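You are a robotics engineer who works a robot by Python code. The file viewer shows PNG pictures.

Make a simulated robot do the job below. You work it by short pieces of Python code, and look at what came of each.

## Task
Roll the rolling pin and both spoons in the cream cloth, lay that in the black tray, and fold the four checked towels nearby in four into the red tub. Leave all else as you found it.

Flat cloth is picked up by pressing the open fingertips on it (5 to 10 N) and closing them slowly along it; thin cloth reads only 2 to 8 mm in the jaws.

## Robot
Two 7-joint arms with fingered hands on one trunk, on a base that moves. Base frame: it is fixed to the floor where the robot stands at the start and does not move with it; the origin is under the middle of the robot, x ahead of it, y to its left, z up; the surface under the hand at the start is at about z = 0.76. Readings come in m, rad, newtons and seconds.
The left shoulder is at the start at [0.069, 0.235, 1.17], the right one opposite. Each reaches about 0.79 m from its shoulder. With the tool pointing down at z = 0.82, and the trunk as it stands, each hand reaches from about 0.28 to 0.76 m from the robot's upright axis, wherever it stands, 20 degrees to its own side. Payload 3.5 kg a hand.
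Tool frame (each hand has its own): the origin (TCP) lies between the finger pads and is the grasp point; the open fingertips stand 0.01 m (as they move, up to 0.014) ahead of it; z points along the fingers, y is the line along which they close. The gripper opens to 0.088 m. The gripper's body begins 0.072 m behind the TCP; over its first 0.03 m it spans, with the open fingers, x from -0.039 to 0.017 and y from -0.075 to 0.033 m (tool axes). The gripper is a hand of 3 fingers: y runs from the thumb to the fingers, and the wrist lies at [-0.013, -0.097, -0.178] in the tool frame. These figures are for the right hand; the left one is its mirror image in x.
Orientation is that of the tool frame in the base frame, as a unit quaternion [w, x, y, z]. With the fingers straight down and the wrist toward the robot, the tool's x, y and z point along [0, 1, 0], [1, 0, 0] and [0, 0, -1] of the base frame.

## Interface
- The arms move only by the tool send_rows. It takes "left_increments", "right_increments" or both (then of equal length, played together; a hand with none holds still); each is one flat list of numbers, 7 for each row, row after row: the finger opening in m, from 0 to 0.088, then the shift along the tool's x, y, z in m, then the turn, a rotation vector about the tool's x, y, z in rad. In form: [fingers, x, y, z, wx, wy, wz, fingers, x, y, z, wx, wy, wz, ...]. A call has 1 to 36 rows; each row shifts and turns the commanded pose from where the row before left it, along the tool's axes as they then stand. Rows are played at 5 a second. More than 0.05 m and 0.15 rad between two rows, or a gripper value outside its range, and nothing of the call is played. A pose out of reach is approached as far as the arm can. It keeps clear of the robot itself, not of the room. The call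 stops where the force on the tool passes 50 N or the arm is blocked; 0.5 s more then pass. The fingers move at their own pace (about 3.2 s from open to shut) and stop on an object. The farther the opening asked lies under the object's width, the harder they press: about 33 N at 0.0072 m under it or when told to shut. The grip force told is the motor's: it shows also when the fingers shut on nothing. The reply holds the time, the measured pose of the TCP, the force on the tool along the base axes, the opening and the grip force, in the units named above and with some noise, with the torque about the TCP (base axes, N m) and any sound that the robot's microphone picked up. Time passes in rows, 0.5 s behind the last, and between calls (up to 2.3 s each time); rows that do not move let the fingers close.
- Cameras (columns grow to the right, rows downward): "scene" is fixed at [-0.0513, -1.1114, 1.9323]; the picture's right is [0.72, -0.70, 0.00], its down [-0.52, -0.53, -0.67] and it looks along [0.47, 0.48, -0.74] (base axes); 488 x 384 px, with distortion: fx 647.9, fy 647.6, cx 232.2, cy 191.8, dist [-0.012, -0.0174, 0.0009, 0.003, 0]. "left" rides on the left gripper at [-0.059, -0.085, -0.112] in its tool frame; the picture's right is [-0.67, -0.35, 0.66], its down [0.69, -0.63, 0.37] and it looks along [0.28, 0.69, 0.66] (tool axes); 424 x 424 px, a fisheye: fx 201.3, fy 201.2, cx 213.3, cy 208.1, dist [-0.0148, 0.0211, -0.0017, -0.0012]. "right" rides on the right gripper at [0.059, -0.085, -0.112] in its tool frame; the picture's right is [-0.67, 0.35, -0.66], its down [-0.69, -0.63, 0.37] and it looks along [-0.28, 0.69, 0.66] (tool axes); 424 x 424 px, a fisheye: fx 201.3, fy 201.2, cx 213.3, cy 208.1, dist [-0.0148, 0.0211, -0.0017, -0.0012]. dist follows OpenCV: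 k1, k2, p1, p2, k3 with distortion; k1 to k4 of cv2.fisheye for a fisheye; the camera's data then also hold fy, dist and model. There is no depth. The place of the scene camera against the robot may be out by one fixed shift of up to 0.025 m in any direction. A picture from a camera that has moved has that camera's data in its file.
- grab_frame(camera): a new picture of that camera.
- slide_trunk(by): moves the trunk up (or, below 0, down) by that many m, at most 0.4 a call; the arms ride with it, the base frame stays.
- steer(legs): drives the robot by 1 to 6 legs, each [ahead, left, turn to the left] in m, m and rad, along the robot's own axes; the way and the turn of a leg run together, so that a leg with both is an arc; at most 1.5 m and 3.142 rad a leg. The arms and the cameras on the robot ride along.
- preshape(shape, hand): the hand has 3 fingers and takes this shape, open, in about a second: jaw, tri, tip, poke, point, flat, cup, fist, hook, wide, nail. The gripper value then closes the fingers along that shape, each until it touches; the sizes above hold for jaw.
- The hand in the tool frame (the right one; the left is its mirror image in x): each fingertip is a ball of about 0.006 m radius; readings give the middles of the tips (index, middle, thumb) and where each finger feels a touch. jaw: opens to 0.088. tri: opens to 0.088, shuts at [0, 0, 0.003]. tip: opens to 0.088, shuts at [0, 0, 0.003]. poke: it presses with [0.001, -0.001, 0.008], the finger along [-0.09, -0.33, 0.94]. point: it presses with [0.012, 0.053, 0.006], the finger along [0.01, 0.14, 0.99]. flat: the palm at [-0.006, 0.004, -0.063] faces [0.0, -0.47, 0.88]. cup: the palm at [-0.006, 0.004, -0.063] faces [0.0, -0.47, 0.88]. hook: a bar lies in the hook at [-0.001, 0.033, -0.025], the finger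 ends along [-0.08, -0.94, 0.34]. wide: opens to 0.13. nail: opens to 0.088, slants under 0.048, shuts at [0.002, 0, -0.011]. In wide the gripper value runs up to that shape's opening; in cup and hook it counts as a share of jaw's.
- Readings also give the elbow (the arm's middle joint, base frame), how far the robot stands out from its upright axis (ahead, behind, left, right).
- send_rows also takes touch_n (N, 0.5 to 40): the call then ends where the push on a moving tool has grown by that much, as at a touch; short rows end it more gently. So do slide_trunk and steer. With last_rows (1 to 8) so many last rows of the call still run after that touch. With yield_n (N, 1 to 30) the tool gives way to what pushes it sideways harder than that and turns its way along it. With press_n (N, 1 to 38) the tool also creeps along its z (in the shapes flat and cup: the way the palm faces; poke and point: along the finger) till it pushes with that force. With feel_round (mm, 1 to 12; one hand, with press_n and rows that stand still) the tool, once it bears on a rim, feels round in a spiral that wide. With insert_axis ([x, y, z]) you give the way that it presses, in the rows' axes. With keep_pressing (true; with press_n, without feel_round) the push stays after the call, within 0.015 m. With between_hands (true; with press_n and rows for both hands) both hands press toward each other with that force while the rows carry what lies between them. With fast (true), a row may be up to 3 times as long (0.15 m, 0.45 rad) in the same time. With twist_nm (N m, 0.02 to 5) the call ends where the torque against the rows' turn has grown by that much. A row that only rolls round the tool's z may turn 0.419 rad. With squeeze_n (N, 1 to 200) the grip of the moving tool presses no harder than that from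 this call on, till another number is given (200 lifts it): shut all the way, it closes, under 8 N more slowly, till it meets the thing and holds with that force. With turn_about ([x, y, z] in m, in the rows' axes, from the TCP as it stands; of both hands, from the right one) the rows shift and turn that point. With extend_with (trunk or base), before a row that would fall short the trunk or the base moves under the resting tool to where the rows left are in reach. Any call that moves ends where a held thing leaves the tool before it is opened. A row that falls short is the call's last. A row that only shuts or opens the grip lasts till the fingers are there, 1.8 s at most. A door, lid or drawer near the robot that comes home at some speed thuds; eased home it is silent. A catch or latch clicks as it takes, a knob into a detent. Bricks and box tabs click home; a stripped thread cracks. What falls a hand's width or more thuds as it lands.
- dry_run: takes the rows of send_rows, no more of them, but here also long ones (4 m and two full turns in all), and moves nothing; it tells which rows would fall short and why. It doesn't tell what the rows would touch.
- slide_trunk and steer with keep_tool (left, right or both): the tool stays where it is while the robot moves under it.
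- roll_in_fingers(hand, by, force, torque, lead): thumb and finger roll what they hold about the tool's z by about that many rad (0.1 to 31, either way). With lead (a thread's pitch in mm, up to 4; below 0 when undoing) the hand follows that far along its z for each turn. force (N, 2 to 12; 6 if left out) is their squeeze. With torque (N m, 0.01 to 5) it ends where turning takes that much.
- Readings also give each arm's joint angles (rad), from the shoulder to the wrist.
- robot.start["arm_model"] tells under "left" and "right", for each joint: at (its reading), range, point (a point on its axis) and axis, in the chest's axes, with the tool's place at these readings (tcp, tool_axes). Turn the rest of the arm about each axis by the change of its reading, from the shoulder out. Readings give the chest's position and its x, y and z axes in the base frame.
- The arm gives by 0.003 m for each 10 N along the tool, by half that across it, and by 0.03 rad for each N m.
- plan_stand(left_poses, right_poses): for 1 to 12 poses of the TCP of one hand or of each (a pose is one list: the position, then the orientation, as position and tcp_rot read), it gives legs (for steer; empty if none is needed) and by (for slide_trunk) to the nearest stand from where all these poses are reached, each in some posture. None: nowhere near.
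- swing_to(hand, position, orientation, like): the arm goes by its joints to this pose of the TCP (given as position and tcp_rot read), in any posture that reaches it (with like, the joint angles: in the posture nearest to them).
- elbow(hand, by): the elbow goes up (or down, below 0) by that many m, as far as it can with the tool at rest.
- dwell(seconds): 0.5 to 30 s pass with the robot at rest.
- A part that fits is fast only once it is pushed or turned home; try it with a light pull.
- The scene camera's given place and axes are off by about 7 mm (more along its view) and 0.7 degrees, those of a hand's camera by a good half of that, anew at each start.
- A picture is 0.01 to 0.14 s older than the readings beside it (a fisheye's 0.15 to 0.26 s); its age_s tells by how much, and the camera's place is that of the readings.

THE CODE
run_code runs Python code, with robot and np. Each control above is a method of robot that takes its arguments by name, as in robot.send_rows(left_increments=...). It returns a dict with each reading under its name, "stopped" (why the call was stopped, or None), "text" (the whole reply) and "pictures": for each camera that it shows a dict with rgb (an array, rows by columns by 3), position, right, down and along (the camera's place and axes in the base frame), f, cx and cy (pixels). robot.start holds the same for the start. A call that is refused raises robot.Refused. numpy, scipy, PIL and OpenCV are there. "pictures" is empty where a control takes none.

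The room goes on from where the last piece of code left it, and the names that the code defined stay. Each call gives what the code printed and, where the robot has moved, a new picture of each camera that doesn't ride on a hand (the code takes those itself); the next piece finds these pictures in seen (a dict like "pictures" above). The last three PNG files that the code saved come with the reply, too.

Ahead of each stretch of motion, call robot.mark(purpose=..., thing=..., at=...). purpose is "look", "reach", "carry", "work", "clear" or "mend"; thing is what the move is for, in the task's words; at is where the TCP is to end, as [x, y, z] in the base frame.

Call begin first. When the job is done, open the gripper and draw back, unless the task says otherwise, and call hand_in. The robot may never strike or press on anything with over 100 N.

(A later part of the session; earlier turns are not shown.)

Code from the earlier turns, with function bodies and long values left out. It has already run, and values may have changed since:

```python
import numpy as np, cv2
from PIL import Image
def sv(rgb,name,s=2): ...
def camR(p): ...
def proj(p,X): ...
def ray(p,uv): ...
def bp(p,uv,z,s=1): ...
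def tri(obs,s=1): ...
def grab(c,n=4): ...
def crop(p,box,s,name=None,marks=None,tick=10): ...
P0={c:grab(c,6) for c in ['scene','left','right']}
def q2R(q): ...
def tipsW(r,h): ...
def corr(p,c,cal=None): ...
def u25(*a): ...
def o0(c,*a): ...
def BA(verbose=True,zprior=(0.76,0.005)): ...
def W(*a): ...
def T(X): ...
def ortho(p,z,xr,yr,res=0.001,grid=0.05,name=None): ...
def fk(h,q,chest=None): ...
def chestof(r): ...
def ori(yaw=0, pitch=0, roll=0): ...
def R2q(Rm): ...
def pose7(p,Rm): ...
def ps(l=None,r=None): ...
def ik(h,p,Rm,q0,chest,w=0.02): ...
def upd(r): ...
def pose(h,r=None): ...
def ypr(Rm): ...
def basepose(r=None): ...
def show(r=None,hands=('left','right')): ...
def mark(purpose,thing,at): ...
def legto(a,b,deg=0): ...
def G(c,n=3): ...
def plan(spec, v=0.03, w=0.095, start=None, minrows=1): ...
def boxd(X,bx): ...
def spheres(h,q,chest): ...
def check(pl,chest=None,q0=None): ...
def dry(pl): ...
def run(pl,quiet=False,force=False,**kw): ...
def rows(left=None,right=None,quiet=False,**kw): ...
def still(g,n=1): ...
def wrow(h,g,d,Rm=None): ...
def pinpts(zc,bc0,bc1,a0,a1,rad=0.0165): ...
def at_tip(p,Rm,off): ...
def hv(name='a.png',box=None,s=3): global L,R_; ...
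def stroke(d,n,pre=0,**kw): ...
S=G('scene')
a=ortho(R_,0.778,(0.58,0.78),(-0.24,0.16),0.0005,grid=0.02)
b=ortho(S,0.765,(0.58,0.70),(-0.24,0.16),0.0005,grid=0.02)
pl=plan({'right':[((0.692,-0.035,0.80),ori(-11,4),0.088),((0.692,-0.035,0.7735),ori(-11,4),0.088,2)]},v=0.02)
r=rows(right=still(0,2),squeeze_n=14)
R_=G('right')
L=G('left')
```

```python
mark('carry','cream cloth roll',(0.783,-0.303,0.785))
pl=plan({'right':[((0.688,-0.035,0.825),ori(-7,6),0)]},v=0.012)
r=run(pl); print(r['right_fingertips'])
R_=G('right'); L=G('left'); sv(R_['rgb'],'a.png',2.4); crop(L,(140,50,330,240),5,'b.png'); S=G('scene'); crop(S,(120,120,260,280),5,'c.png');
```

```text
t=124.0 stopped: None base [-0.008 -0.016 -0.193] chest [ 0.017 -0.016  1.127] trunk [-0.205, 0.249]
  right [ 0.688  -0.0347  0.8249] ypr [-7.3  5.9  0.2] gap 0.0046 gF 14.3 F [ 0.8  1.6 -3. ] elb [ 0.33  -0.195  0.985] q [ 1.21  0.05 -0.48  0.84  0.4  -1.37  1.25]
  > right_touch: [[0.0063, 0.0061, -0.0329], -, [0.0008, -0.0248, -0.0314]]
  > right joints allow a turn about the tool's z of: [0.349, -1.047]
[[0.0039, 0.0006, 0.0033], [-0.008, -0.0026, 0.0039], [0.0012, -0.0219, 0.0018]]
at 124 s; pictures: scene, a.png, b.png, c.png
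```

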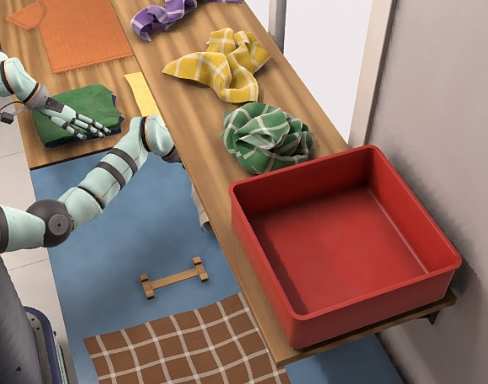

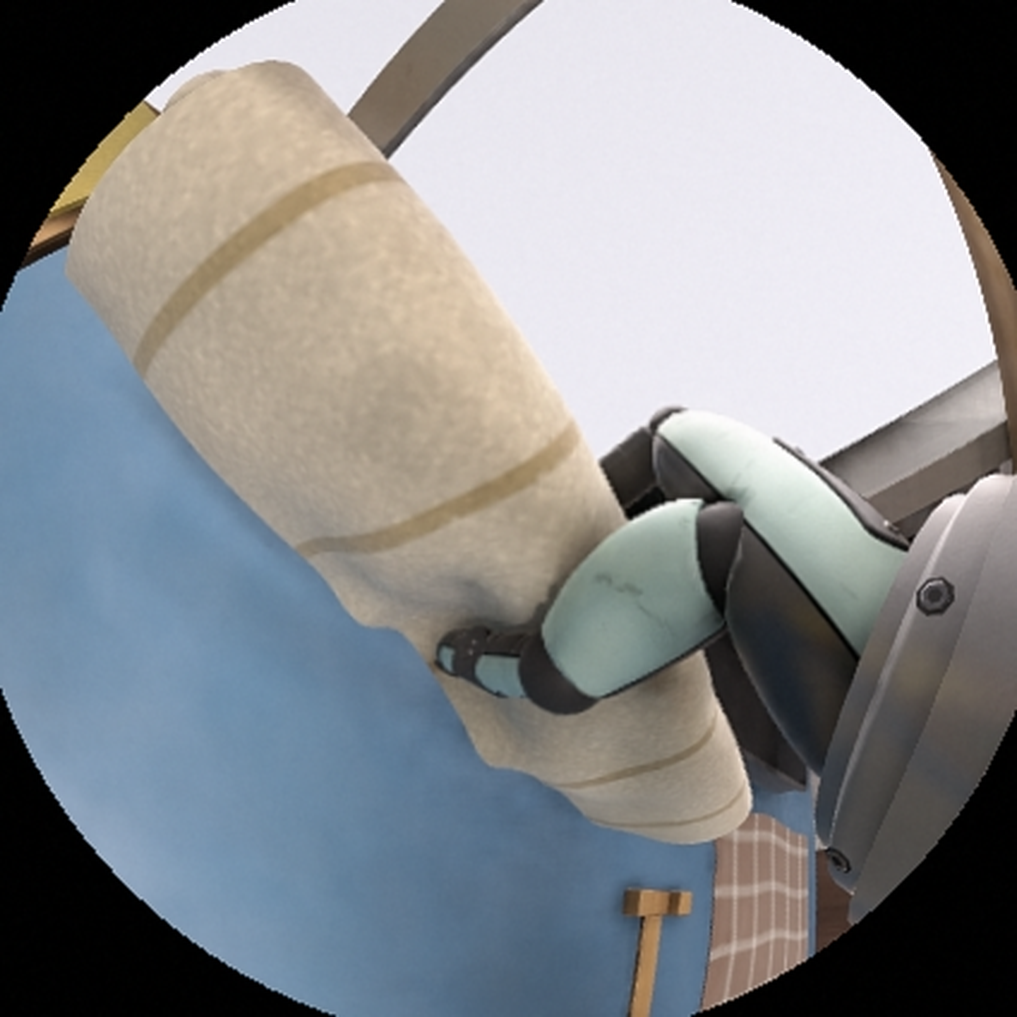

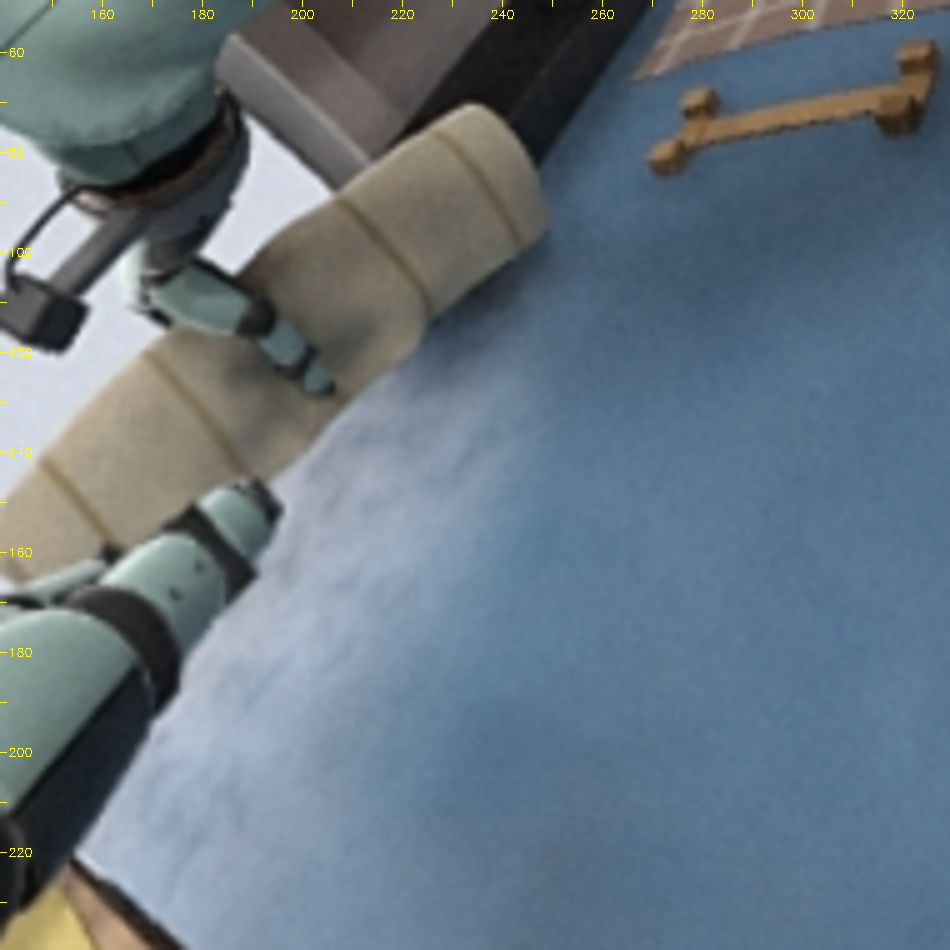

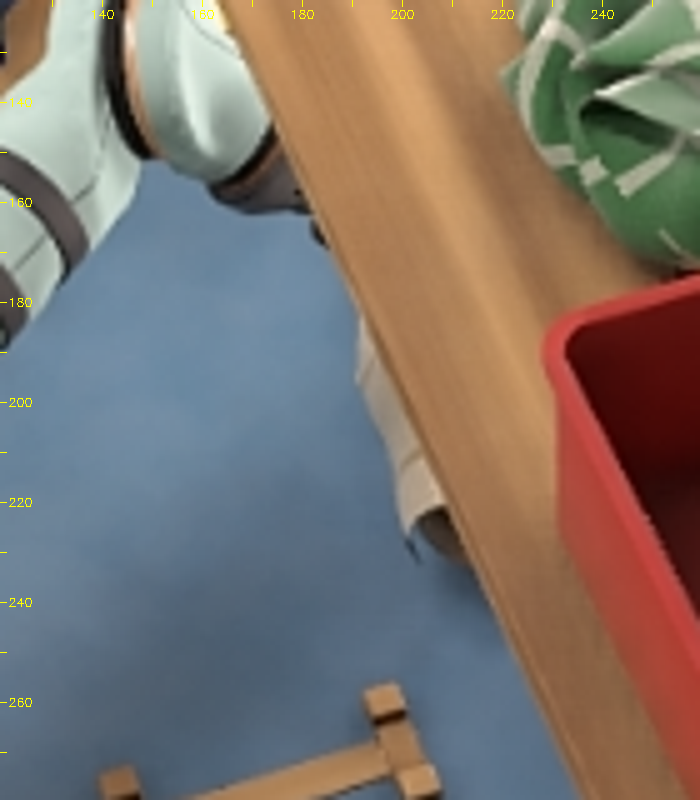

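```python
def vortho(p,o,u,ur,zr,res=0.001,grid=0.02,name=None):
    # vertical plane through o (a,b) with horizontal direction u (picture's right)
    u=np.array(u,float); u/=np.linalg.norm(u)
    us=ur[0]+res*np.arange(int((ur[1]-ur[0])/res)); zs=zr[1]-res*np.arange(int((zr[1]-zr[0])/res))
    Z,U=np.meshgrid(zs,us,indexing='ij')
    uv=proj(p,W(np.stack([o[0]+U*u[0],o[1]+U*u[1],Z],-1))).astype(np.float32)
    im=cv2.remap(np.ascontiguousarray(p['rgb']),uv[...,0],uv[...,1],cv2.INTER_CUBIC); ov=im.copy()
    gz=np.arange(np.ceil(zr[0]/grid)*grid,zr[1],grid); gu=np.arange(np.ceil(ur[0]/grid)*grid,ur[1],grid)
    for g in gz: r=int(round((zr[1]-g)/res)); cv2.line(ov,(0,r),(im.shape[1],r),(0,255,255),1)
    for g in gu: c=int(round((g-ur[0])/res)); cv2.line(ov,(c,0),(c,im.shape[0]),(0,255,255),1)
    im=cv2.addWeighted(im,0.72,ov,0.28,0)
    for g in gz: cv2.putText(im,'%.2f'%g,(2,int((zr[1]-g)/res)-2),0,0.38,(255,0,255),1)
    for g in gu[::2 if grid/res<45 else 1]: cv2.putText(im,'%.2f'%g,(int((g-ur[0])/res)-16,12),0,0.38,(255,0,255),1)
    if name: Image.fromarray(im).save(name)
    return im
a=vortho(L,(0.675,-0.035),(-0.12,-1),(-0.2,0.2),(0.74,0.94),0.0005); b=vortho(R_,(0.675,-0.035),(-0.12,-1),(-0.2,0.2),(0.74,0.94),0.0005)
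Image.fromarray(np.vstack([a,b])).save('a.png')
```

```text
at 124 s; pictures: a.png
```

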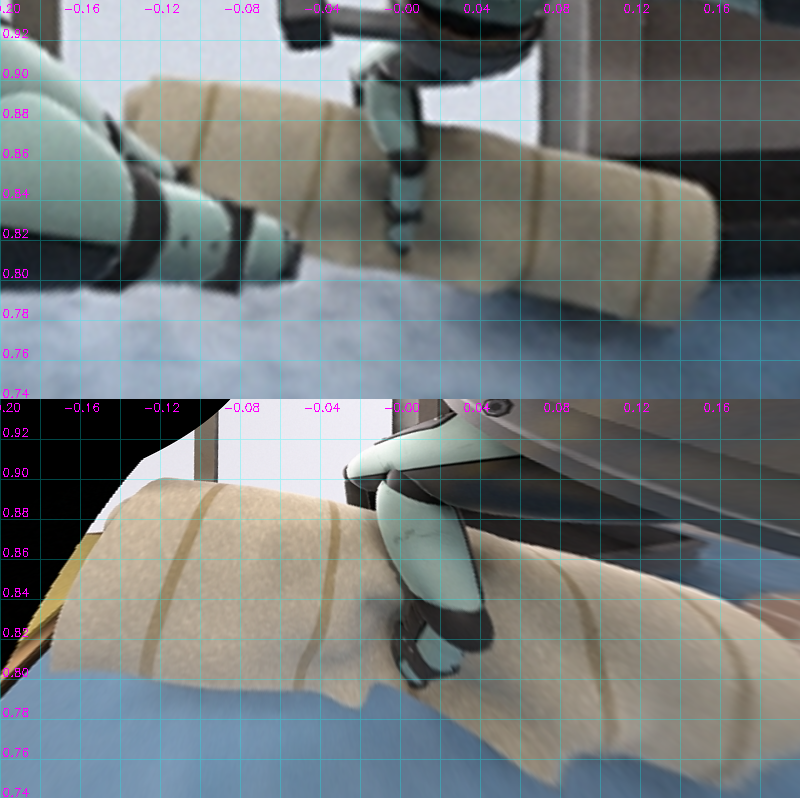

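```python
pl=plan({'right':[((0.688,-0.04,0.835),ori(0,8,-11),0)]},v=0.012,w=0.06); print(dry(pl)); check(pl)
r=run(pl)
r=upd(robot.steer(legs=[legto(0.058,-0.275)])); show()
R_=G('right'); L=G('left'); sv(R_['rgb'],'a.png',2.4); sv(L['rgb'],'b.png',2.4)
ortho(L,0.793,(0.62,0.92),(-0.55,-0.05),0.0006,grid=0.02,name='c.png');
```

```text
every row is in reach
right rows 4 ikerr 0.0000 q [ 1.24  0.05 -0.56  0.82  0.37 -1.4   1.14] {'shelf': (0.033, 'wrist', 4)}
t=125.1 stopped: None base [-0.008 -0.016 -0.193] chest [ 0.017 -0.016  1.127] trunk [-0.205, 0.249]
  right [ 0.6885 -0.0398  0.8352] ypr [  0.3   7.8 -11. ] gap 0.0043 gF 14.6 F [ 2.3 -0.1 -2. ] elb [ 0.333 -0.191  0.992] q [ 1.24  0.05 -0.55  0.83  0.37 -1.41  1.13]
  > right_touch: [[0.0059, 0.007, -0.033], -, [0.0004, -0.0254, -0.0311]]
  > right joints allow a turn about the tool's z of: [0.349, -1.047]
t=127.5 stopped: None base [ 0.058 -0.275 -0.136] chest [ 0.083 -0.277  1.127] trunk [-0.205, 0.249]
  left [ 0.4868 -0.1197  0.8699] ypr [-25.1   4.9   0. ] gap 0.0807 gF 0.2 F [-1.9  1.  -0.3] elb [0.273 0.2   1.001] q [ 0.67  1.08 -0.7   2.39  1.06 -1.48  1.28]
  right [ 0.7545 -0.3002  0.8348] ypr [  0.3   7.8 -11. ] gap 0.0043 gF 13.4 F [ 1.6  1.4 -2.4] elb [ 0.4   -0.45   0.992] q [ 1.24  0.05 -0.55  0.83  0.37 -1.41  1.13]
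  > right_touch: [[0.0059, 0.0071, -0.0329], -, [0.001, -0.0252, -0.032]]
at 128 s; pictures: scene, a.png, b.png, c.png
```

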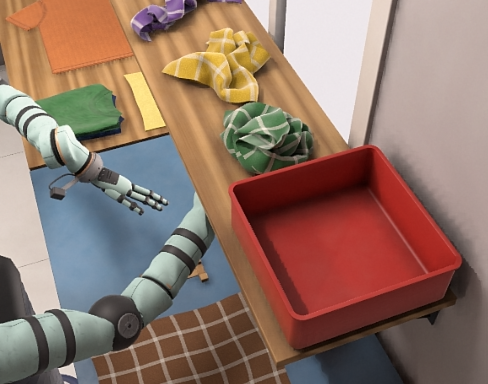

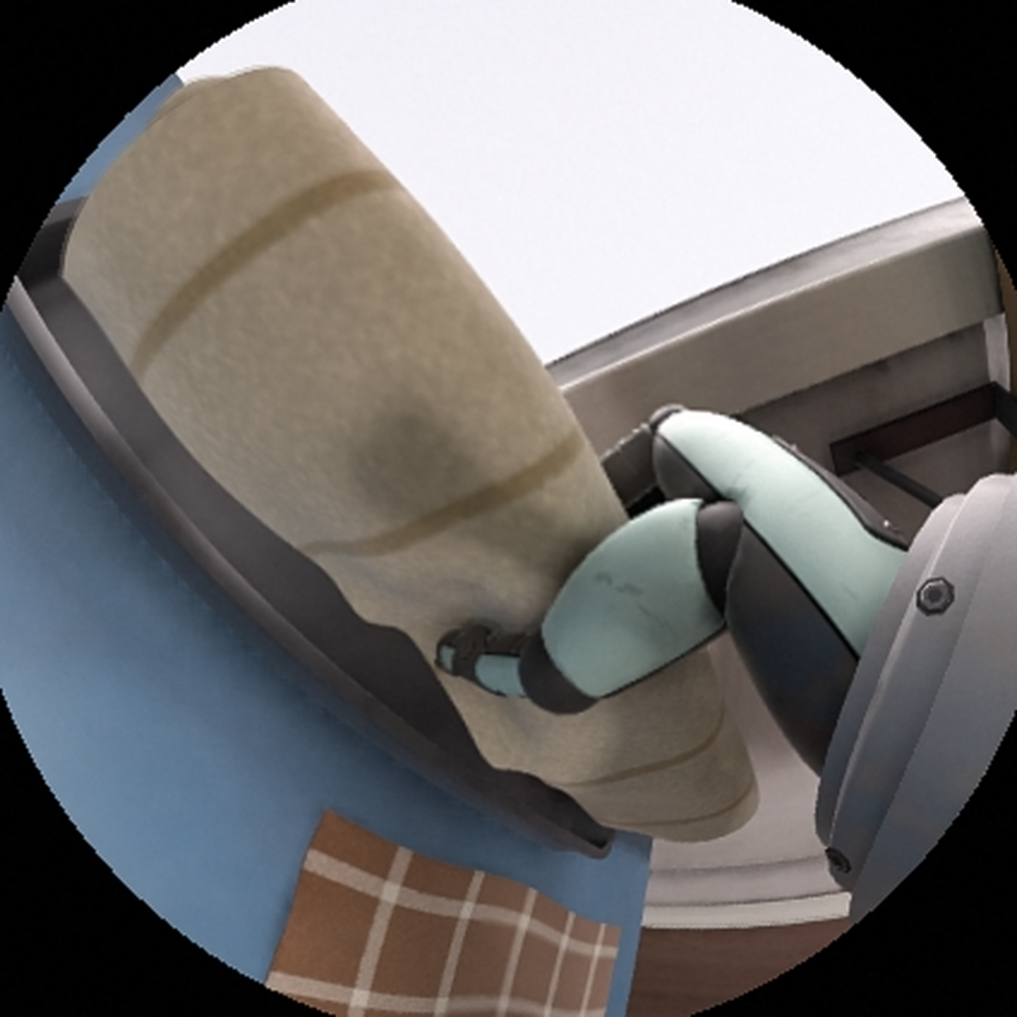

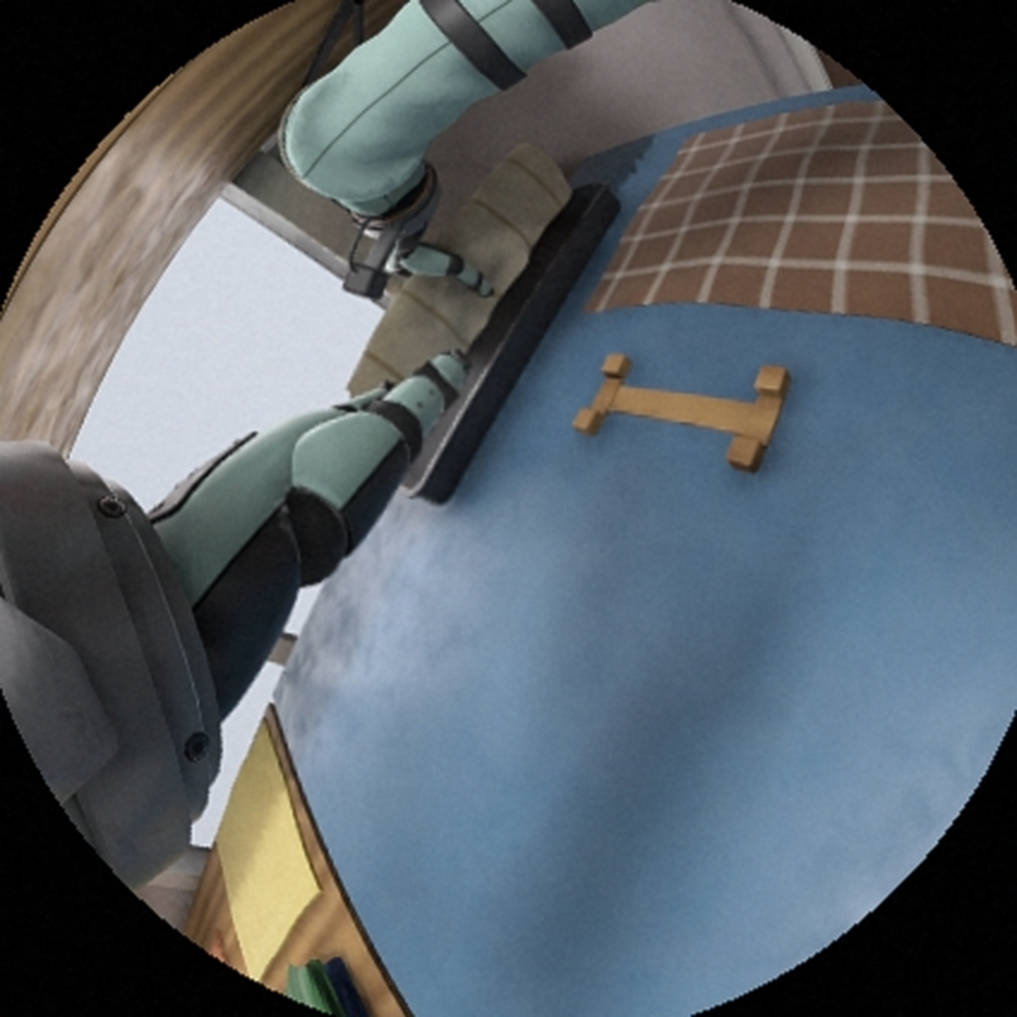

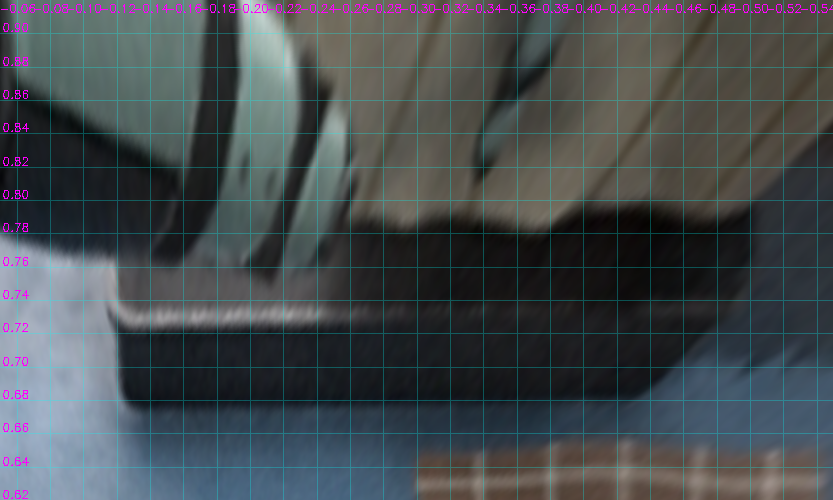

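```python
pl=plan({'right':[((0.808,-0.30,0.818),ori(0,15,-11),0),((0.809,-0.30,0.797),ori(0,19,-11),0,2),((0.799,-0.30,0.786),ori(0,21,-11),0,2)]},v=0.016,w=0.06); print(dry(pl)); check(pl)
```

```text
right hand would fall short: row 3, 4 (row 3: the arm is stretched; short by 0.01 m and 0.017 rad; the last pose is in reach with the trunk moved by -0.1 m; with extend_with the robot looks for a place from which the rows are in reach)
right rows 8 ikerr 0.0093 q [ 1.41 -0.07 -1.05  0.2   0.23 -0.76  1.43] {'shelf': (0.029, 'wrist', 0), 'wall': (0.042, 'finger', 3)}
at 128 s; pictures: scene
```

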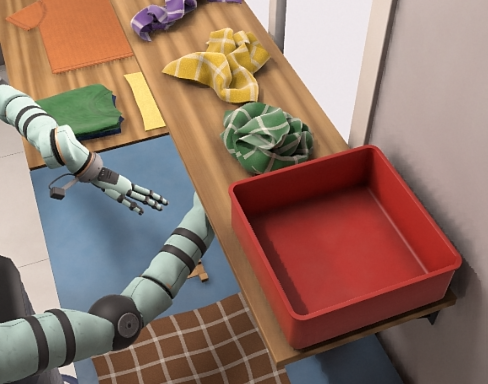

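```python
pl=plan({'right':[((0.795,-0.30,0.822),ori(0,20,-11),0),((0.803,-0.30,0.80),ori(0,24,-11),0,2),((0.795,-0.30,0.788),ori(0,24,-11),0,2)]},v=0.016,w=0.06); t=dry(pl); print(t); check(pl)
if 'every' in t:
    r=run(pl,touch_n=10)
    R_=G('right'); L=G('left'); sv(R_['rgb'],'a.png',2.4); crop(L,(110,40,300,230),5,'b.png')
```

```text
every row is in reach
right rows 8 ikerr 0.0011 q [ 1.34 -0.05 -0.85  0.32 -0.03 -0.84  1.47] {'shelf': (0.029, 'wrist', 0), 'wall': (0.047, 'finger', 6)}
t=131.4 stopped: None base [ 0.058 -0.275 -0.136] chest [ 0.083 -0.275  1.127] trunk [-0.205, 0.249]
  right [ 0.7958 -0.2977  0.7883] ypr [  0.   23.9 -11. ] gap 0.0043 gF 13.8 F [ 2.1  1.8 -2.4] elb [ 0.395 -0.408  1.01 ] q [ 1.34 -0.05 -0.85  0.33 -0.02 -0.85  1.47]
  > right_touch: [[0.0058, 0.0055, -0.0322], -, [0.0006, -0.0239, -0.0306]]
  > right joints allow a turn about the tool's z of: [0.0, -0.698]
at 131 s; pictures: scene, a.png, b.png
```

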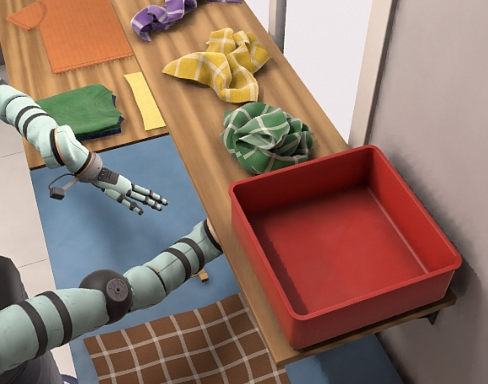

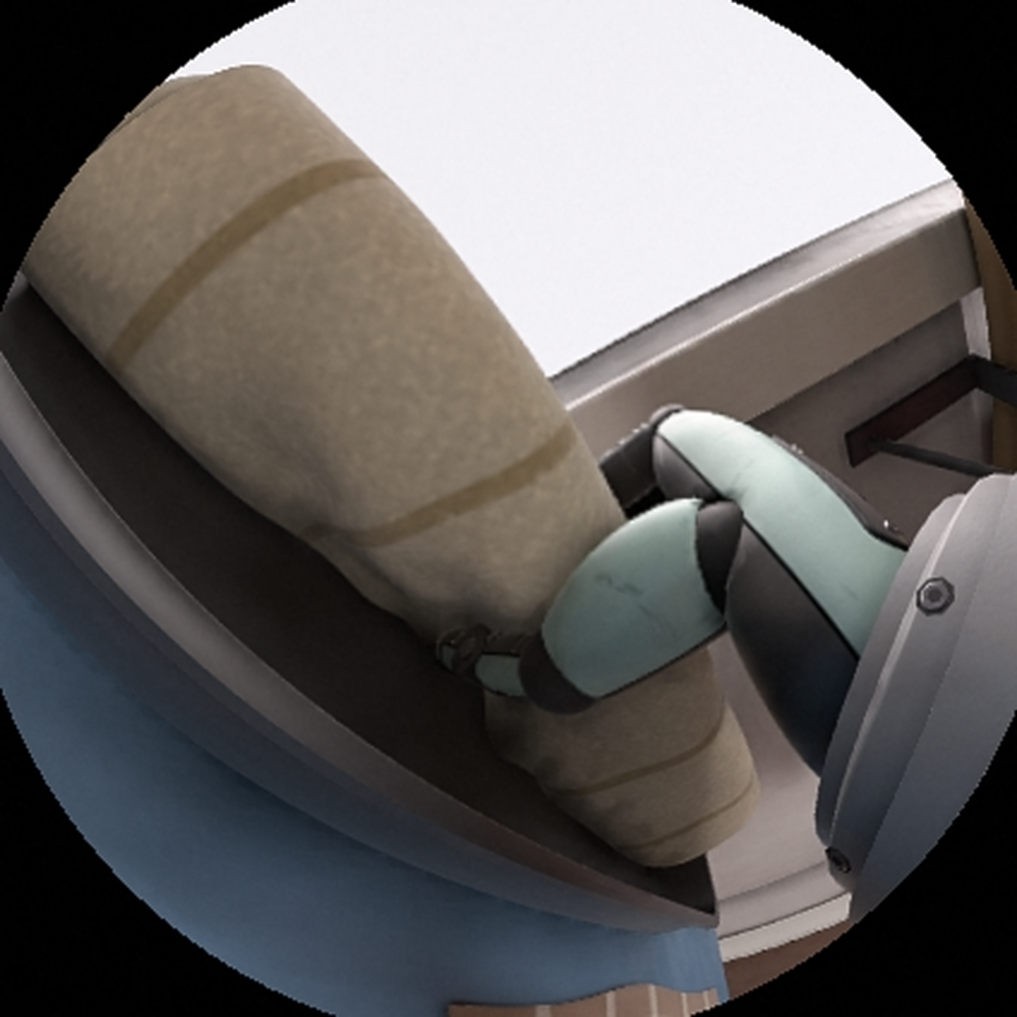

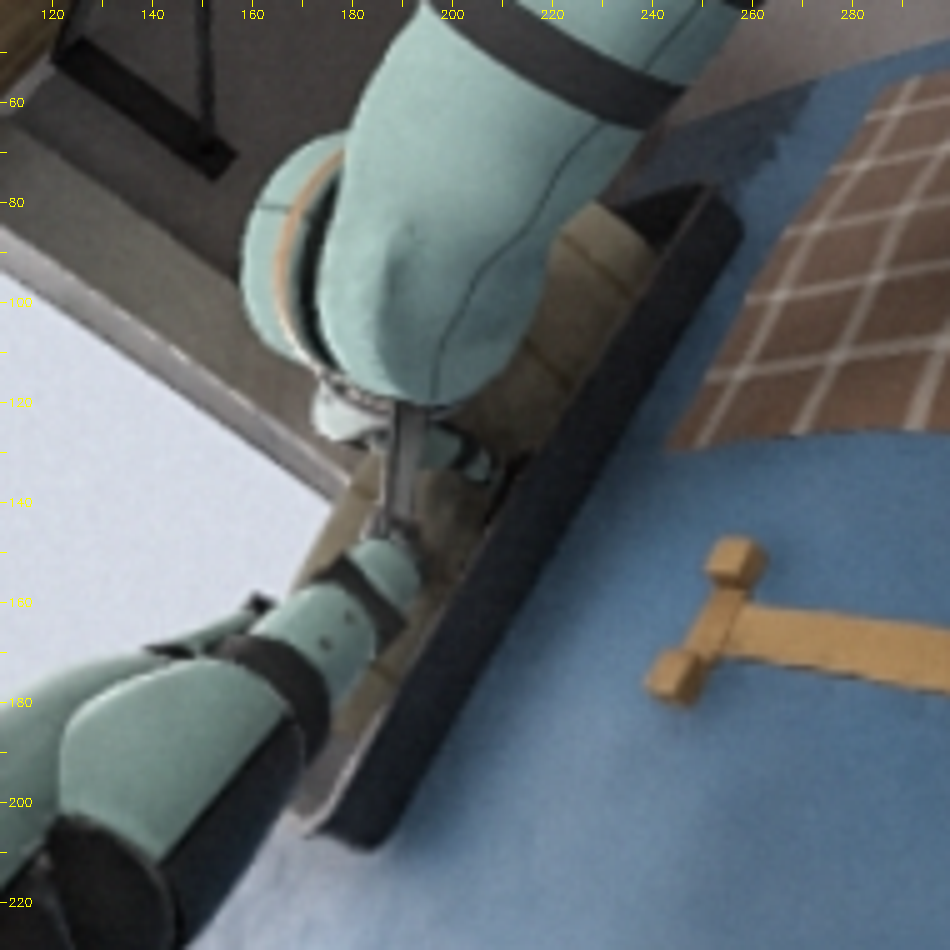

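```python
mark('clear','cream cloth roll',(0.60,-0.36,0.85))
r=rows(right=still(0.068,2)); print(T(tipsW(r,'right')))
R_=G('right'); L=G('left'); sv(R_['rgb'],'a.png',2.4); crop(L,(110,40,300,230),5,'b.png')
```

```text
t=132.9 stopped: None base [ 0.058 -0.275 -0.136] chest [ 0.082 -0.275  1.127] trunk [-0.205, 0.249]
  right [ 0.796  -0.2979  0.7905] ypr [ -0.   23.7 -11.1] gap 0.068 gF 0.0 F [5.2 0.2 3.6] elb [ 0.396 -0.409  1.011] q [ 1.34 -0.05 -0.84  0.34 -0.01 -0.86  1.46]
  > left_mean force: [-1.18, 0.11, -0.43]
  > right_mean force: [3.9, -1.02, 0.77]
  > right_touch: [-, -, [0.0033, -0.0443, 0.0079]]
  > right joints allow a turn about the tool's z of: [0.0, -0.698]
[[ 0.8347 -0.2937  0.8017]
 [ 0.8323 -0.3084  0.8054]
 [ 0.7598 -0.2986  0.7721]]
at 133 s; pictures: scene, a.png, b.png
```

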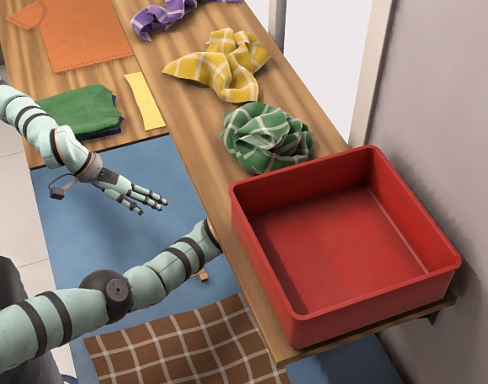

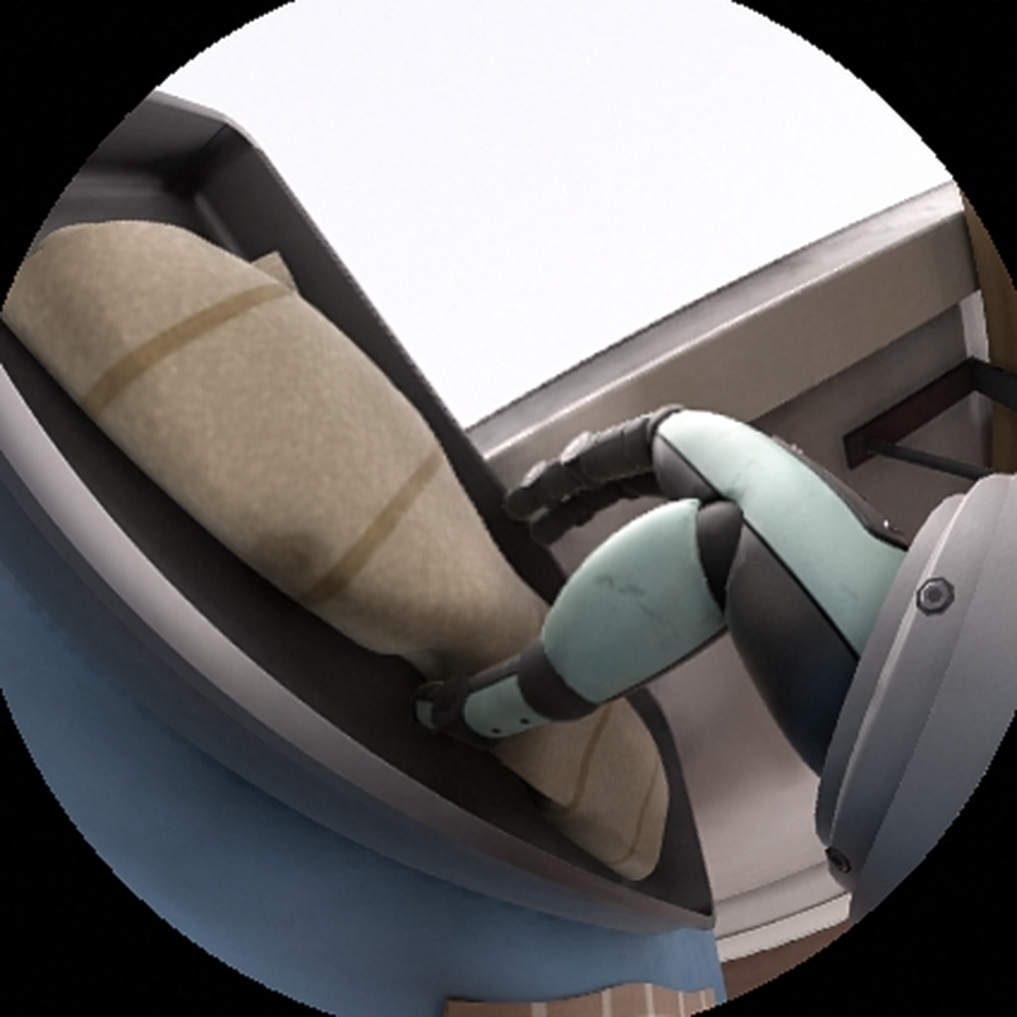

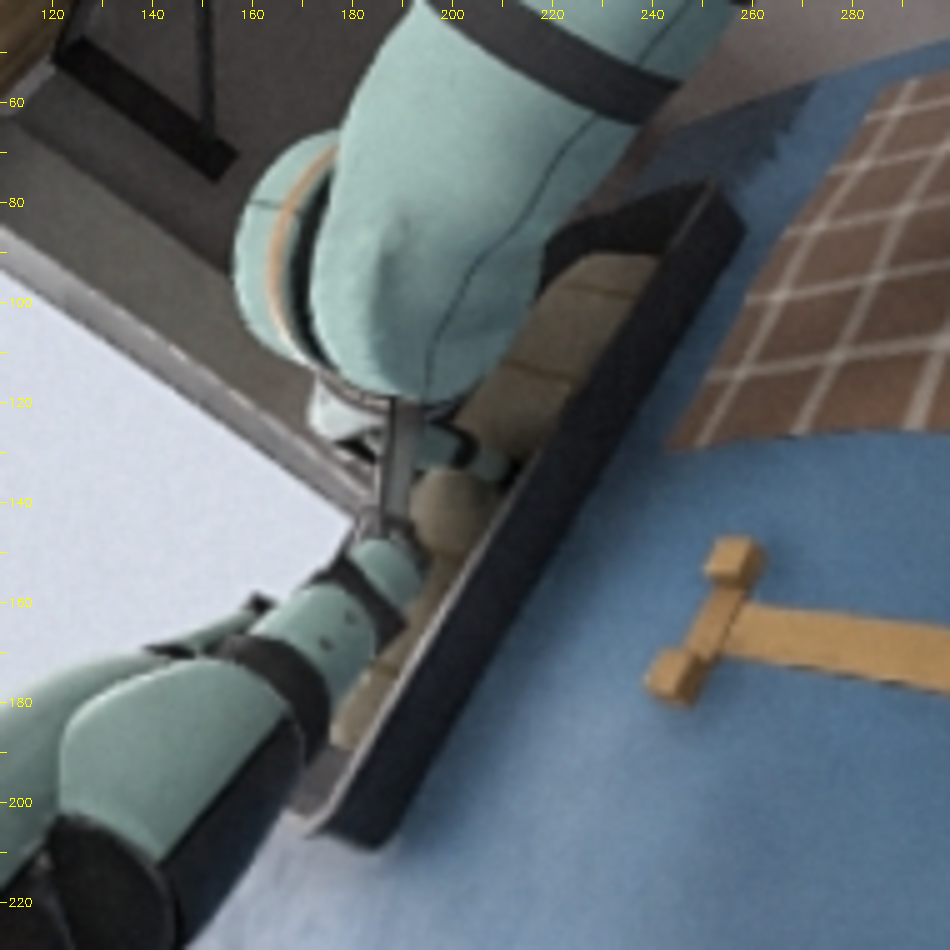

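```python
pl=plan({'right':[((0.789,-0.298,0.812),ori(0,22,-9),0.072,2),((0.765,-0.30,0.855),ori(0,20,-4),0.072,2)]},v=0.02,w=0.06); t=dry(pl); print(t); check(pl)
r=run(pl)
R_=G('right'); L=G('left'); sv(R_['rgb'],'a.png',2.4); 
im=ortho(R_,0.785,(0.68,0.90),(-0.55,-0.08),0.0005,grid=0.02); Image.fromarray((255*(im/255.)**0.7).astype(np.uint8)).save('b.png')
```

```text
every row is in reach
right rows 5 ikerr 0.0003 q [ 1.15  0.18 -0.68  1.04  0.29 -1.26  1.29] {'shelf': (0.037, 'wrist', 5)}
t=134.9 stopped: None base [ 0.058 -0.275 -0.136] chest [ 0.083 -0.276  1.127] trunk [-0.205, 0.249]
  right [ 0.7626 -0.3022  0.8533] ypr [-0.  20.4 -3.8] gap 0.0726 gF 0.0 F [ 0.1  0.1 -2.5] elb [ 0.392 -0.495  0.969] q [ 1.13  0.18 -0.67  1.09  0.28 -1.28  1.3 ]
  > right joints allow a turn about the tool's z of: [0.873, -1.396]
at 135 s; pictures: scene, a.png, b.png
```

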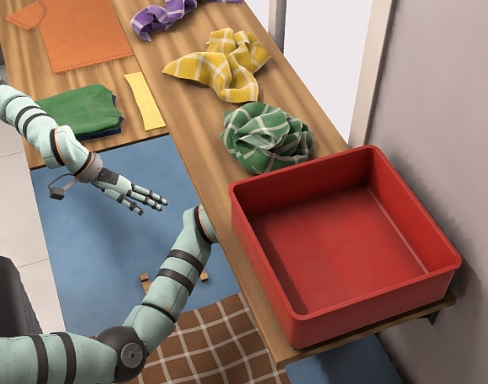

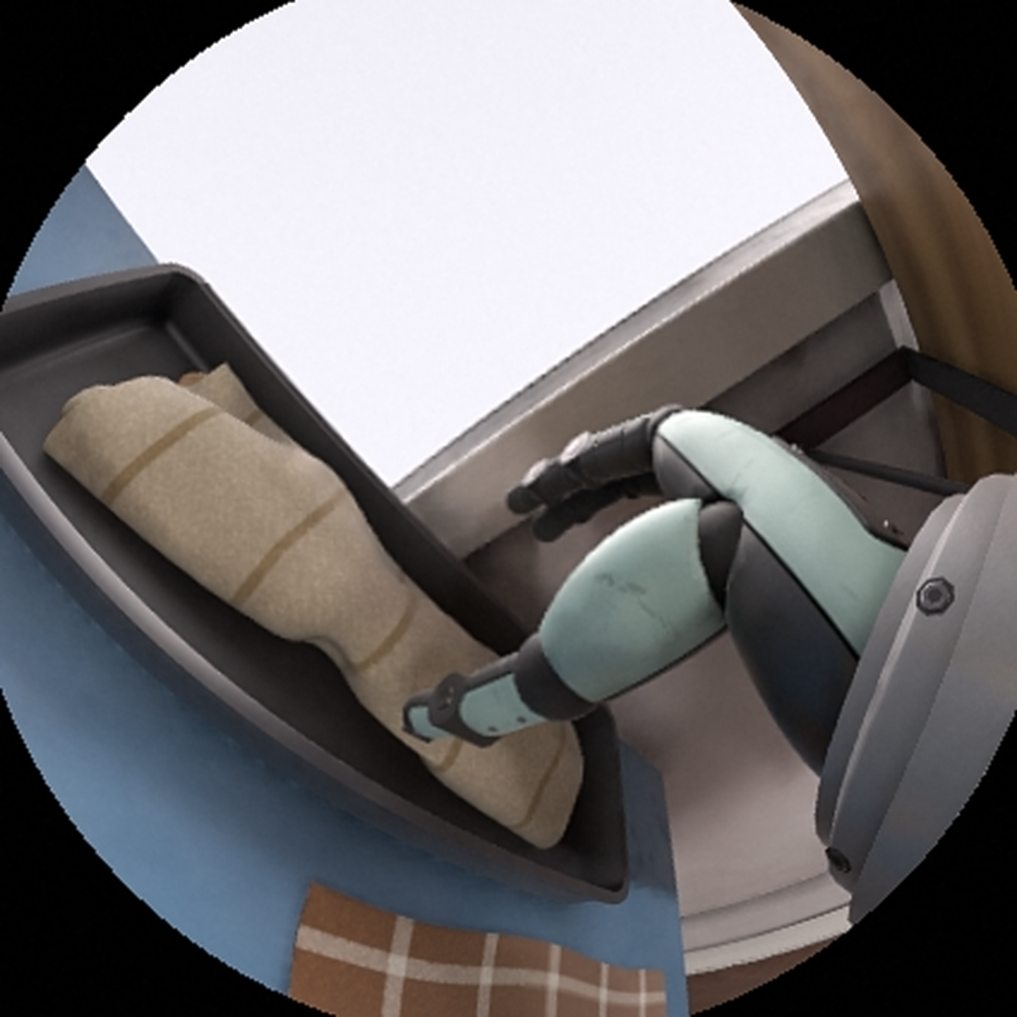

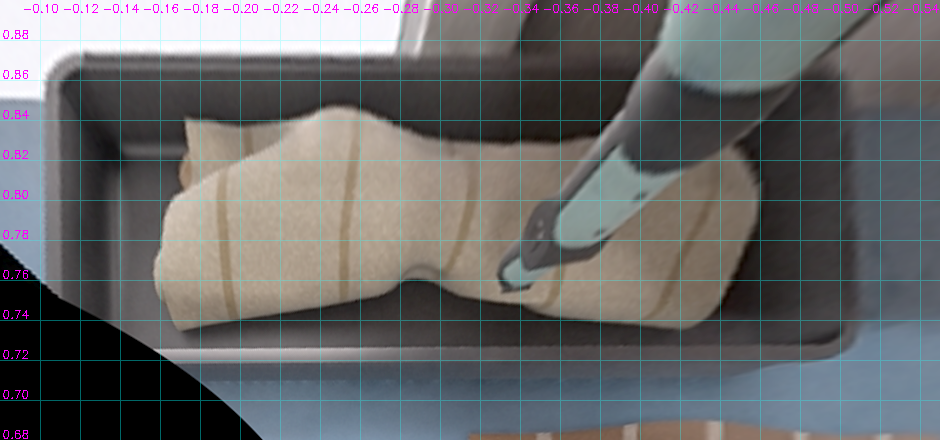

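```python
R_=G('right',8); im=crop(R_,(5,125,165,285),7); Image.fromarray((255*(im/255.)**0.7).astype(np.uint8)).save('a.png')
L=G('left',8); im=crop(L,(150,60,270,220),7); Image.fromarray((255*(im/255.)**0.6).astype(np.uint8)).save('b.png')
```

```text
at 135 s; pictures: a.png, b.png
```

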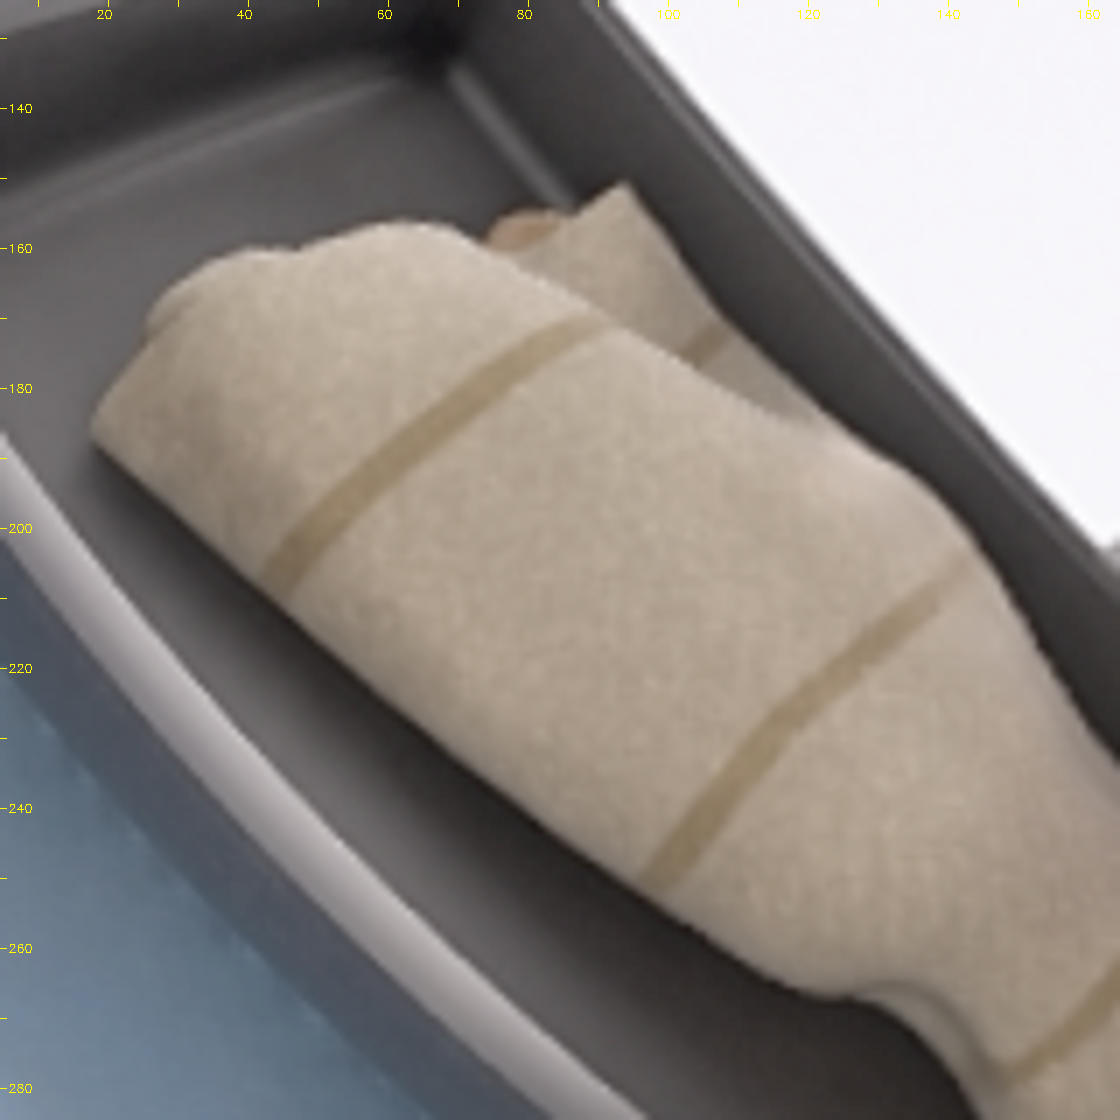

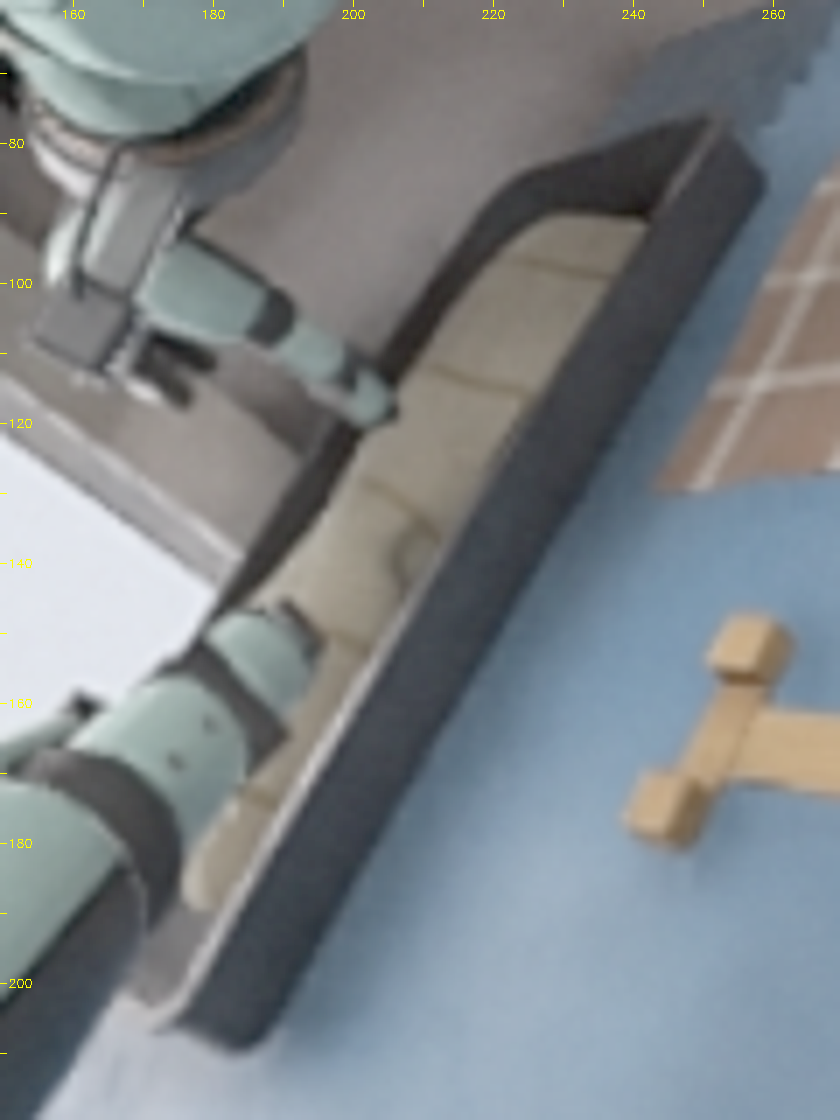

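```python
S=G('scene')
Image.fromarray(np.hstack([crop(L,(60,0,220,160),4),crop(R_,(300,90,424,250),4)])).save('a.png')
a=ortho(S,0.762,(0.30,0.74),(-0.68,-0.26),0.0008,grid=0.02); b=ortho(L,0.762,(0.30,0.74),(-0.68,-0.26),0.0008,grid=0.02); c=ortho(corr(P0['right'],'right'),0.762,(0.30,0.74),(-0.68,-0.26),0.0008,grid=0.02)
Image.fromarray(np.hstack([a,b,c])).save('b.png')
```

```text
at 135 s; pictures: a.png, b.png
```

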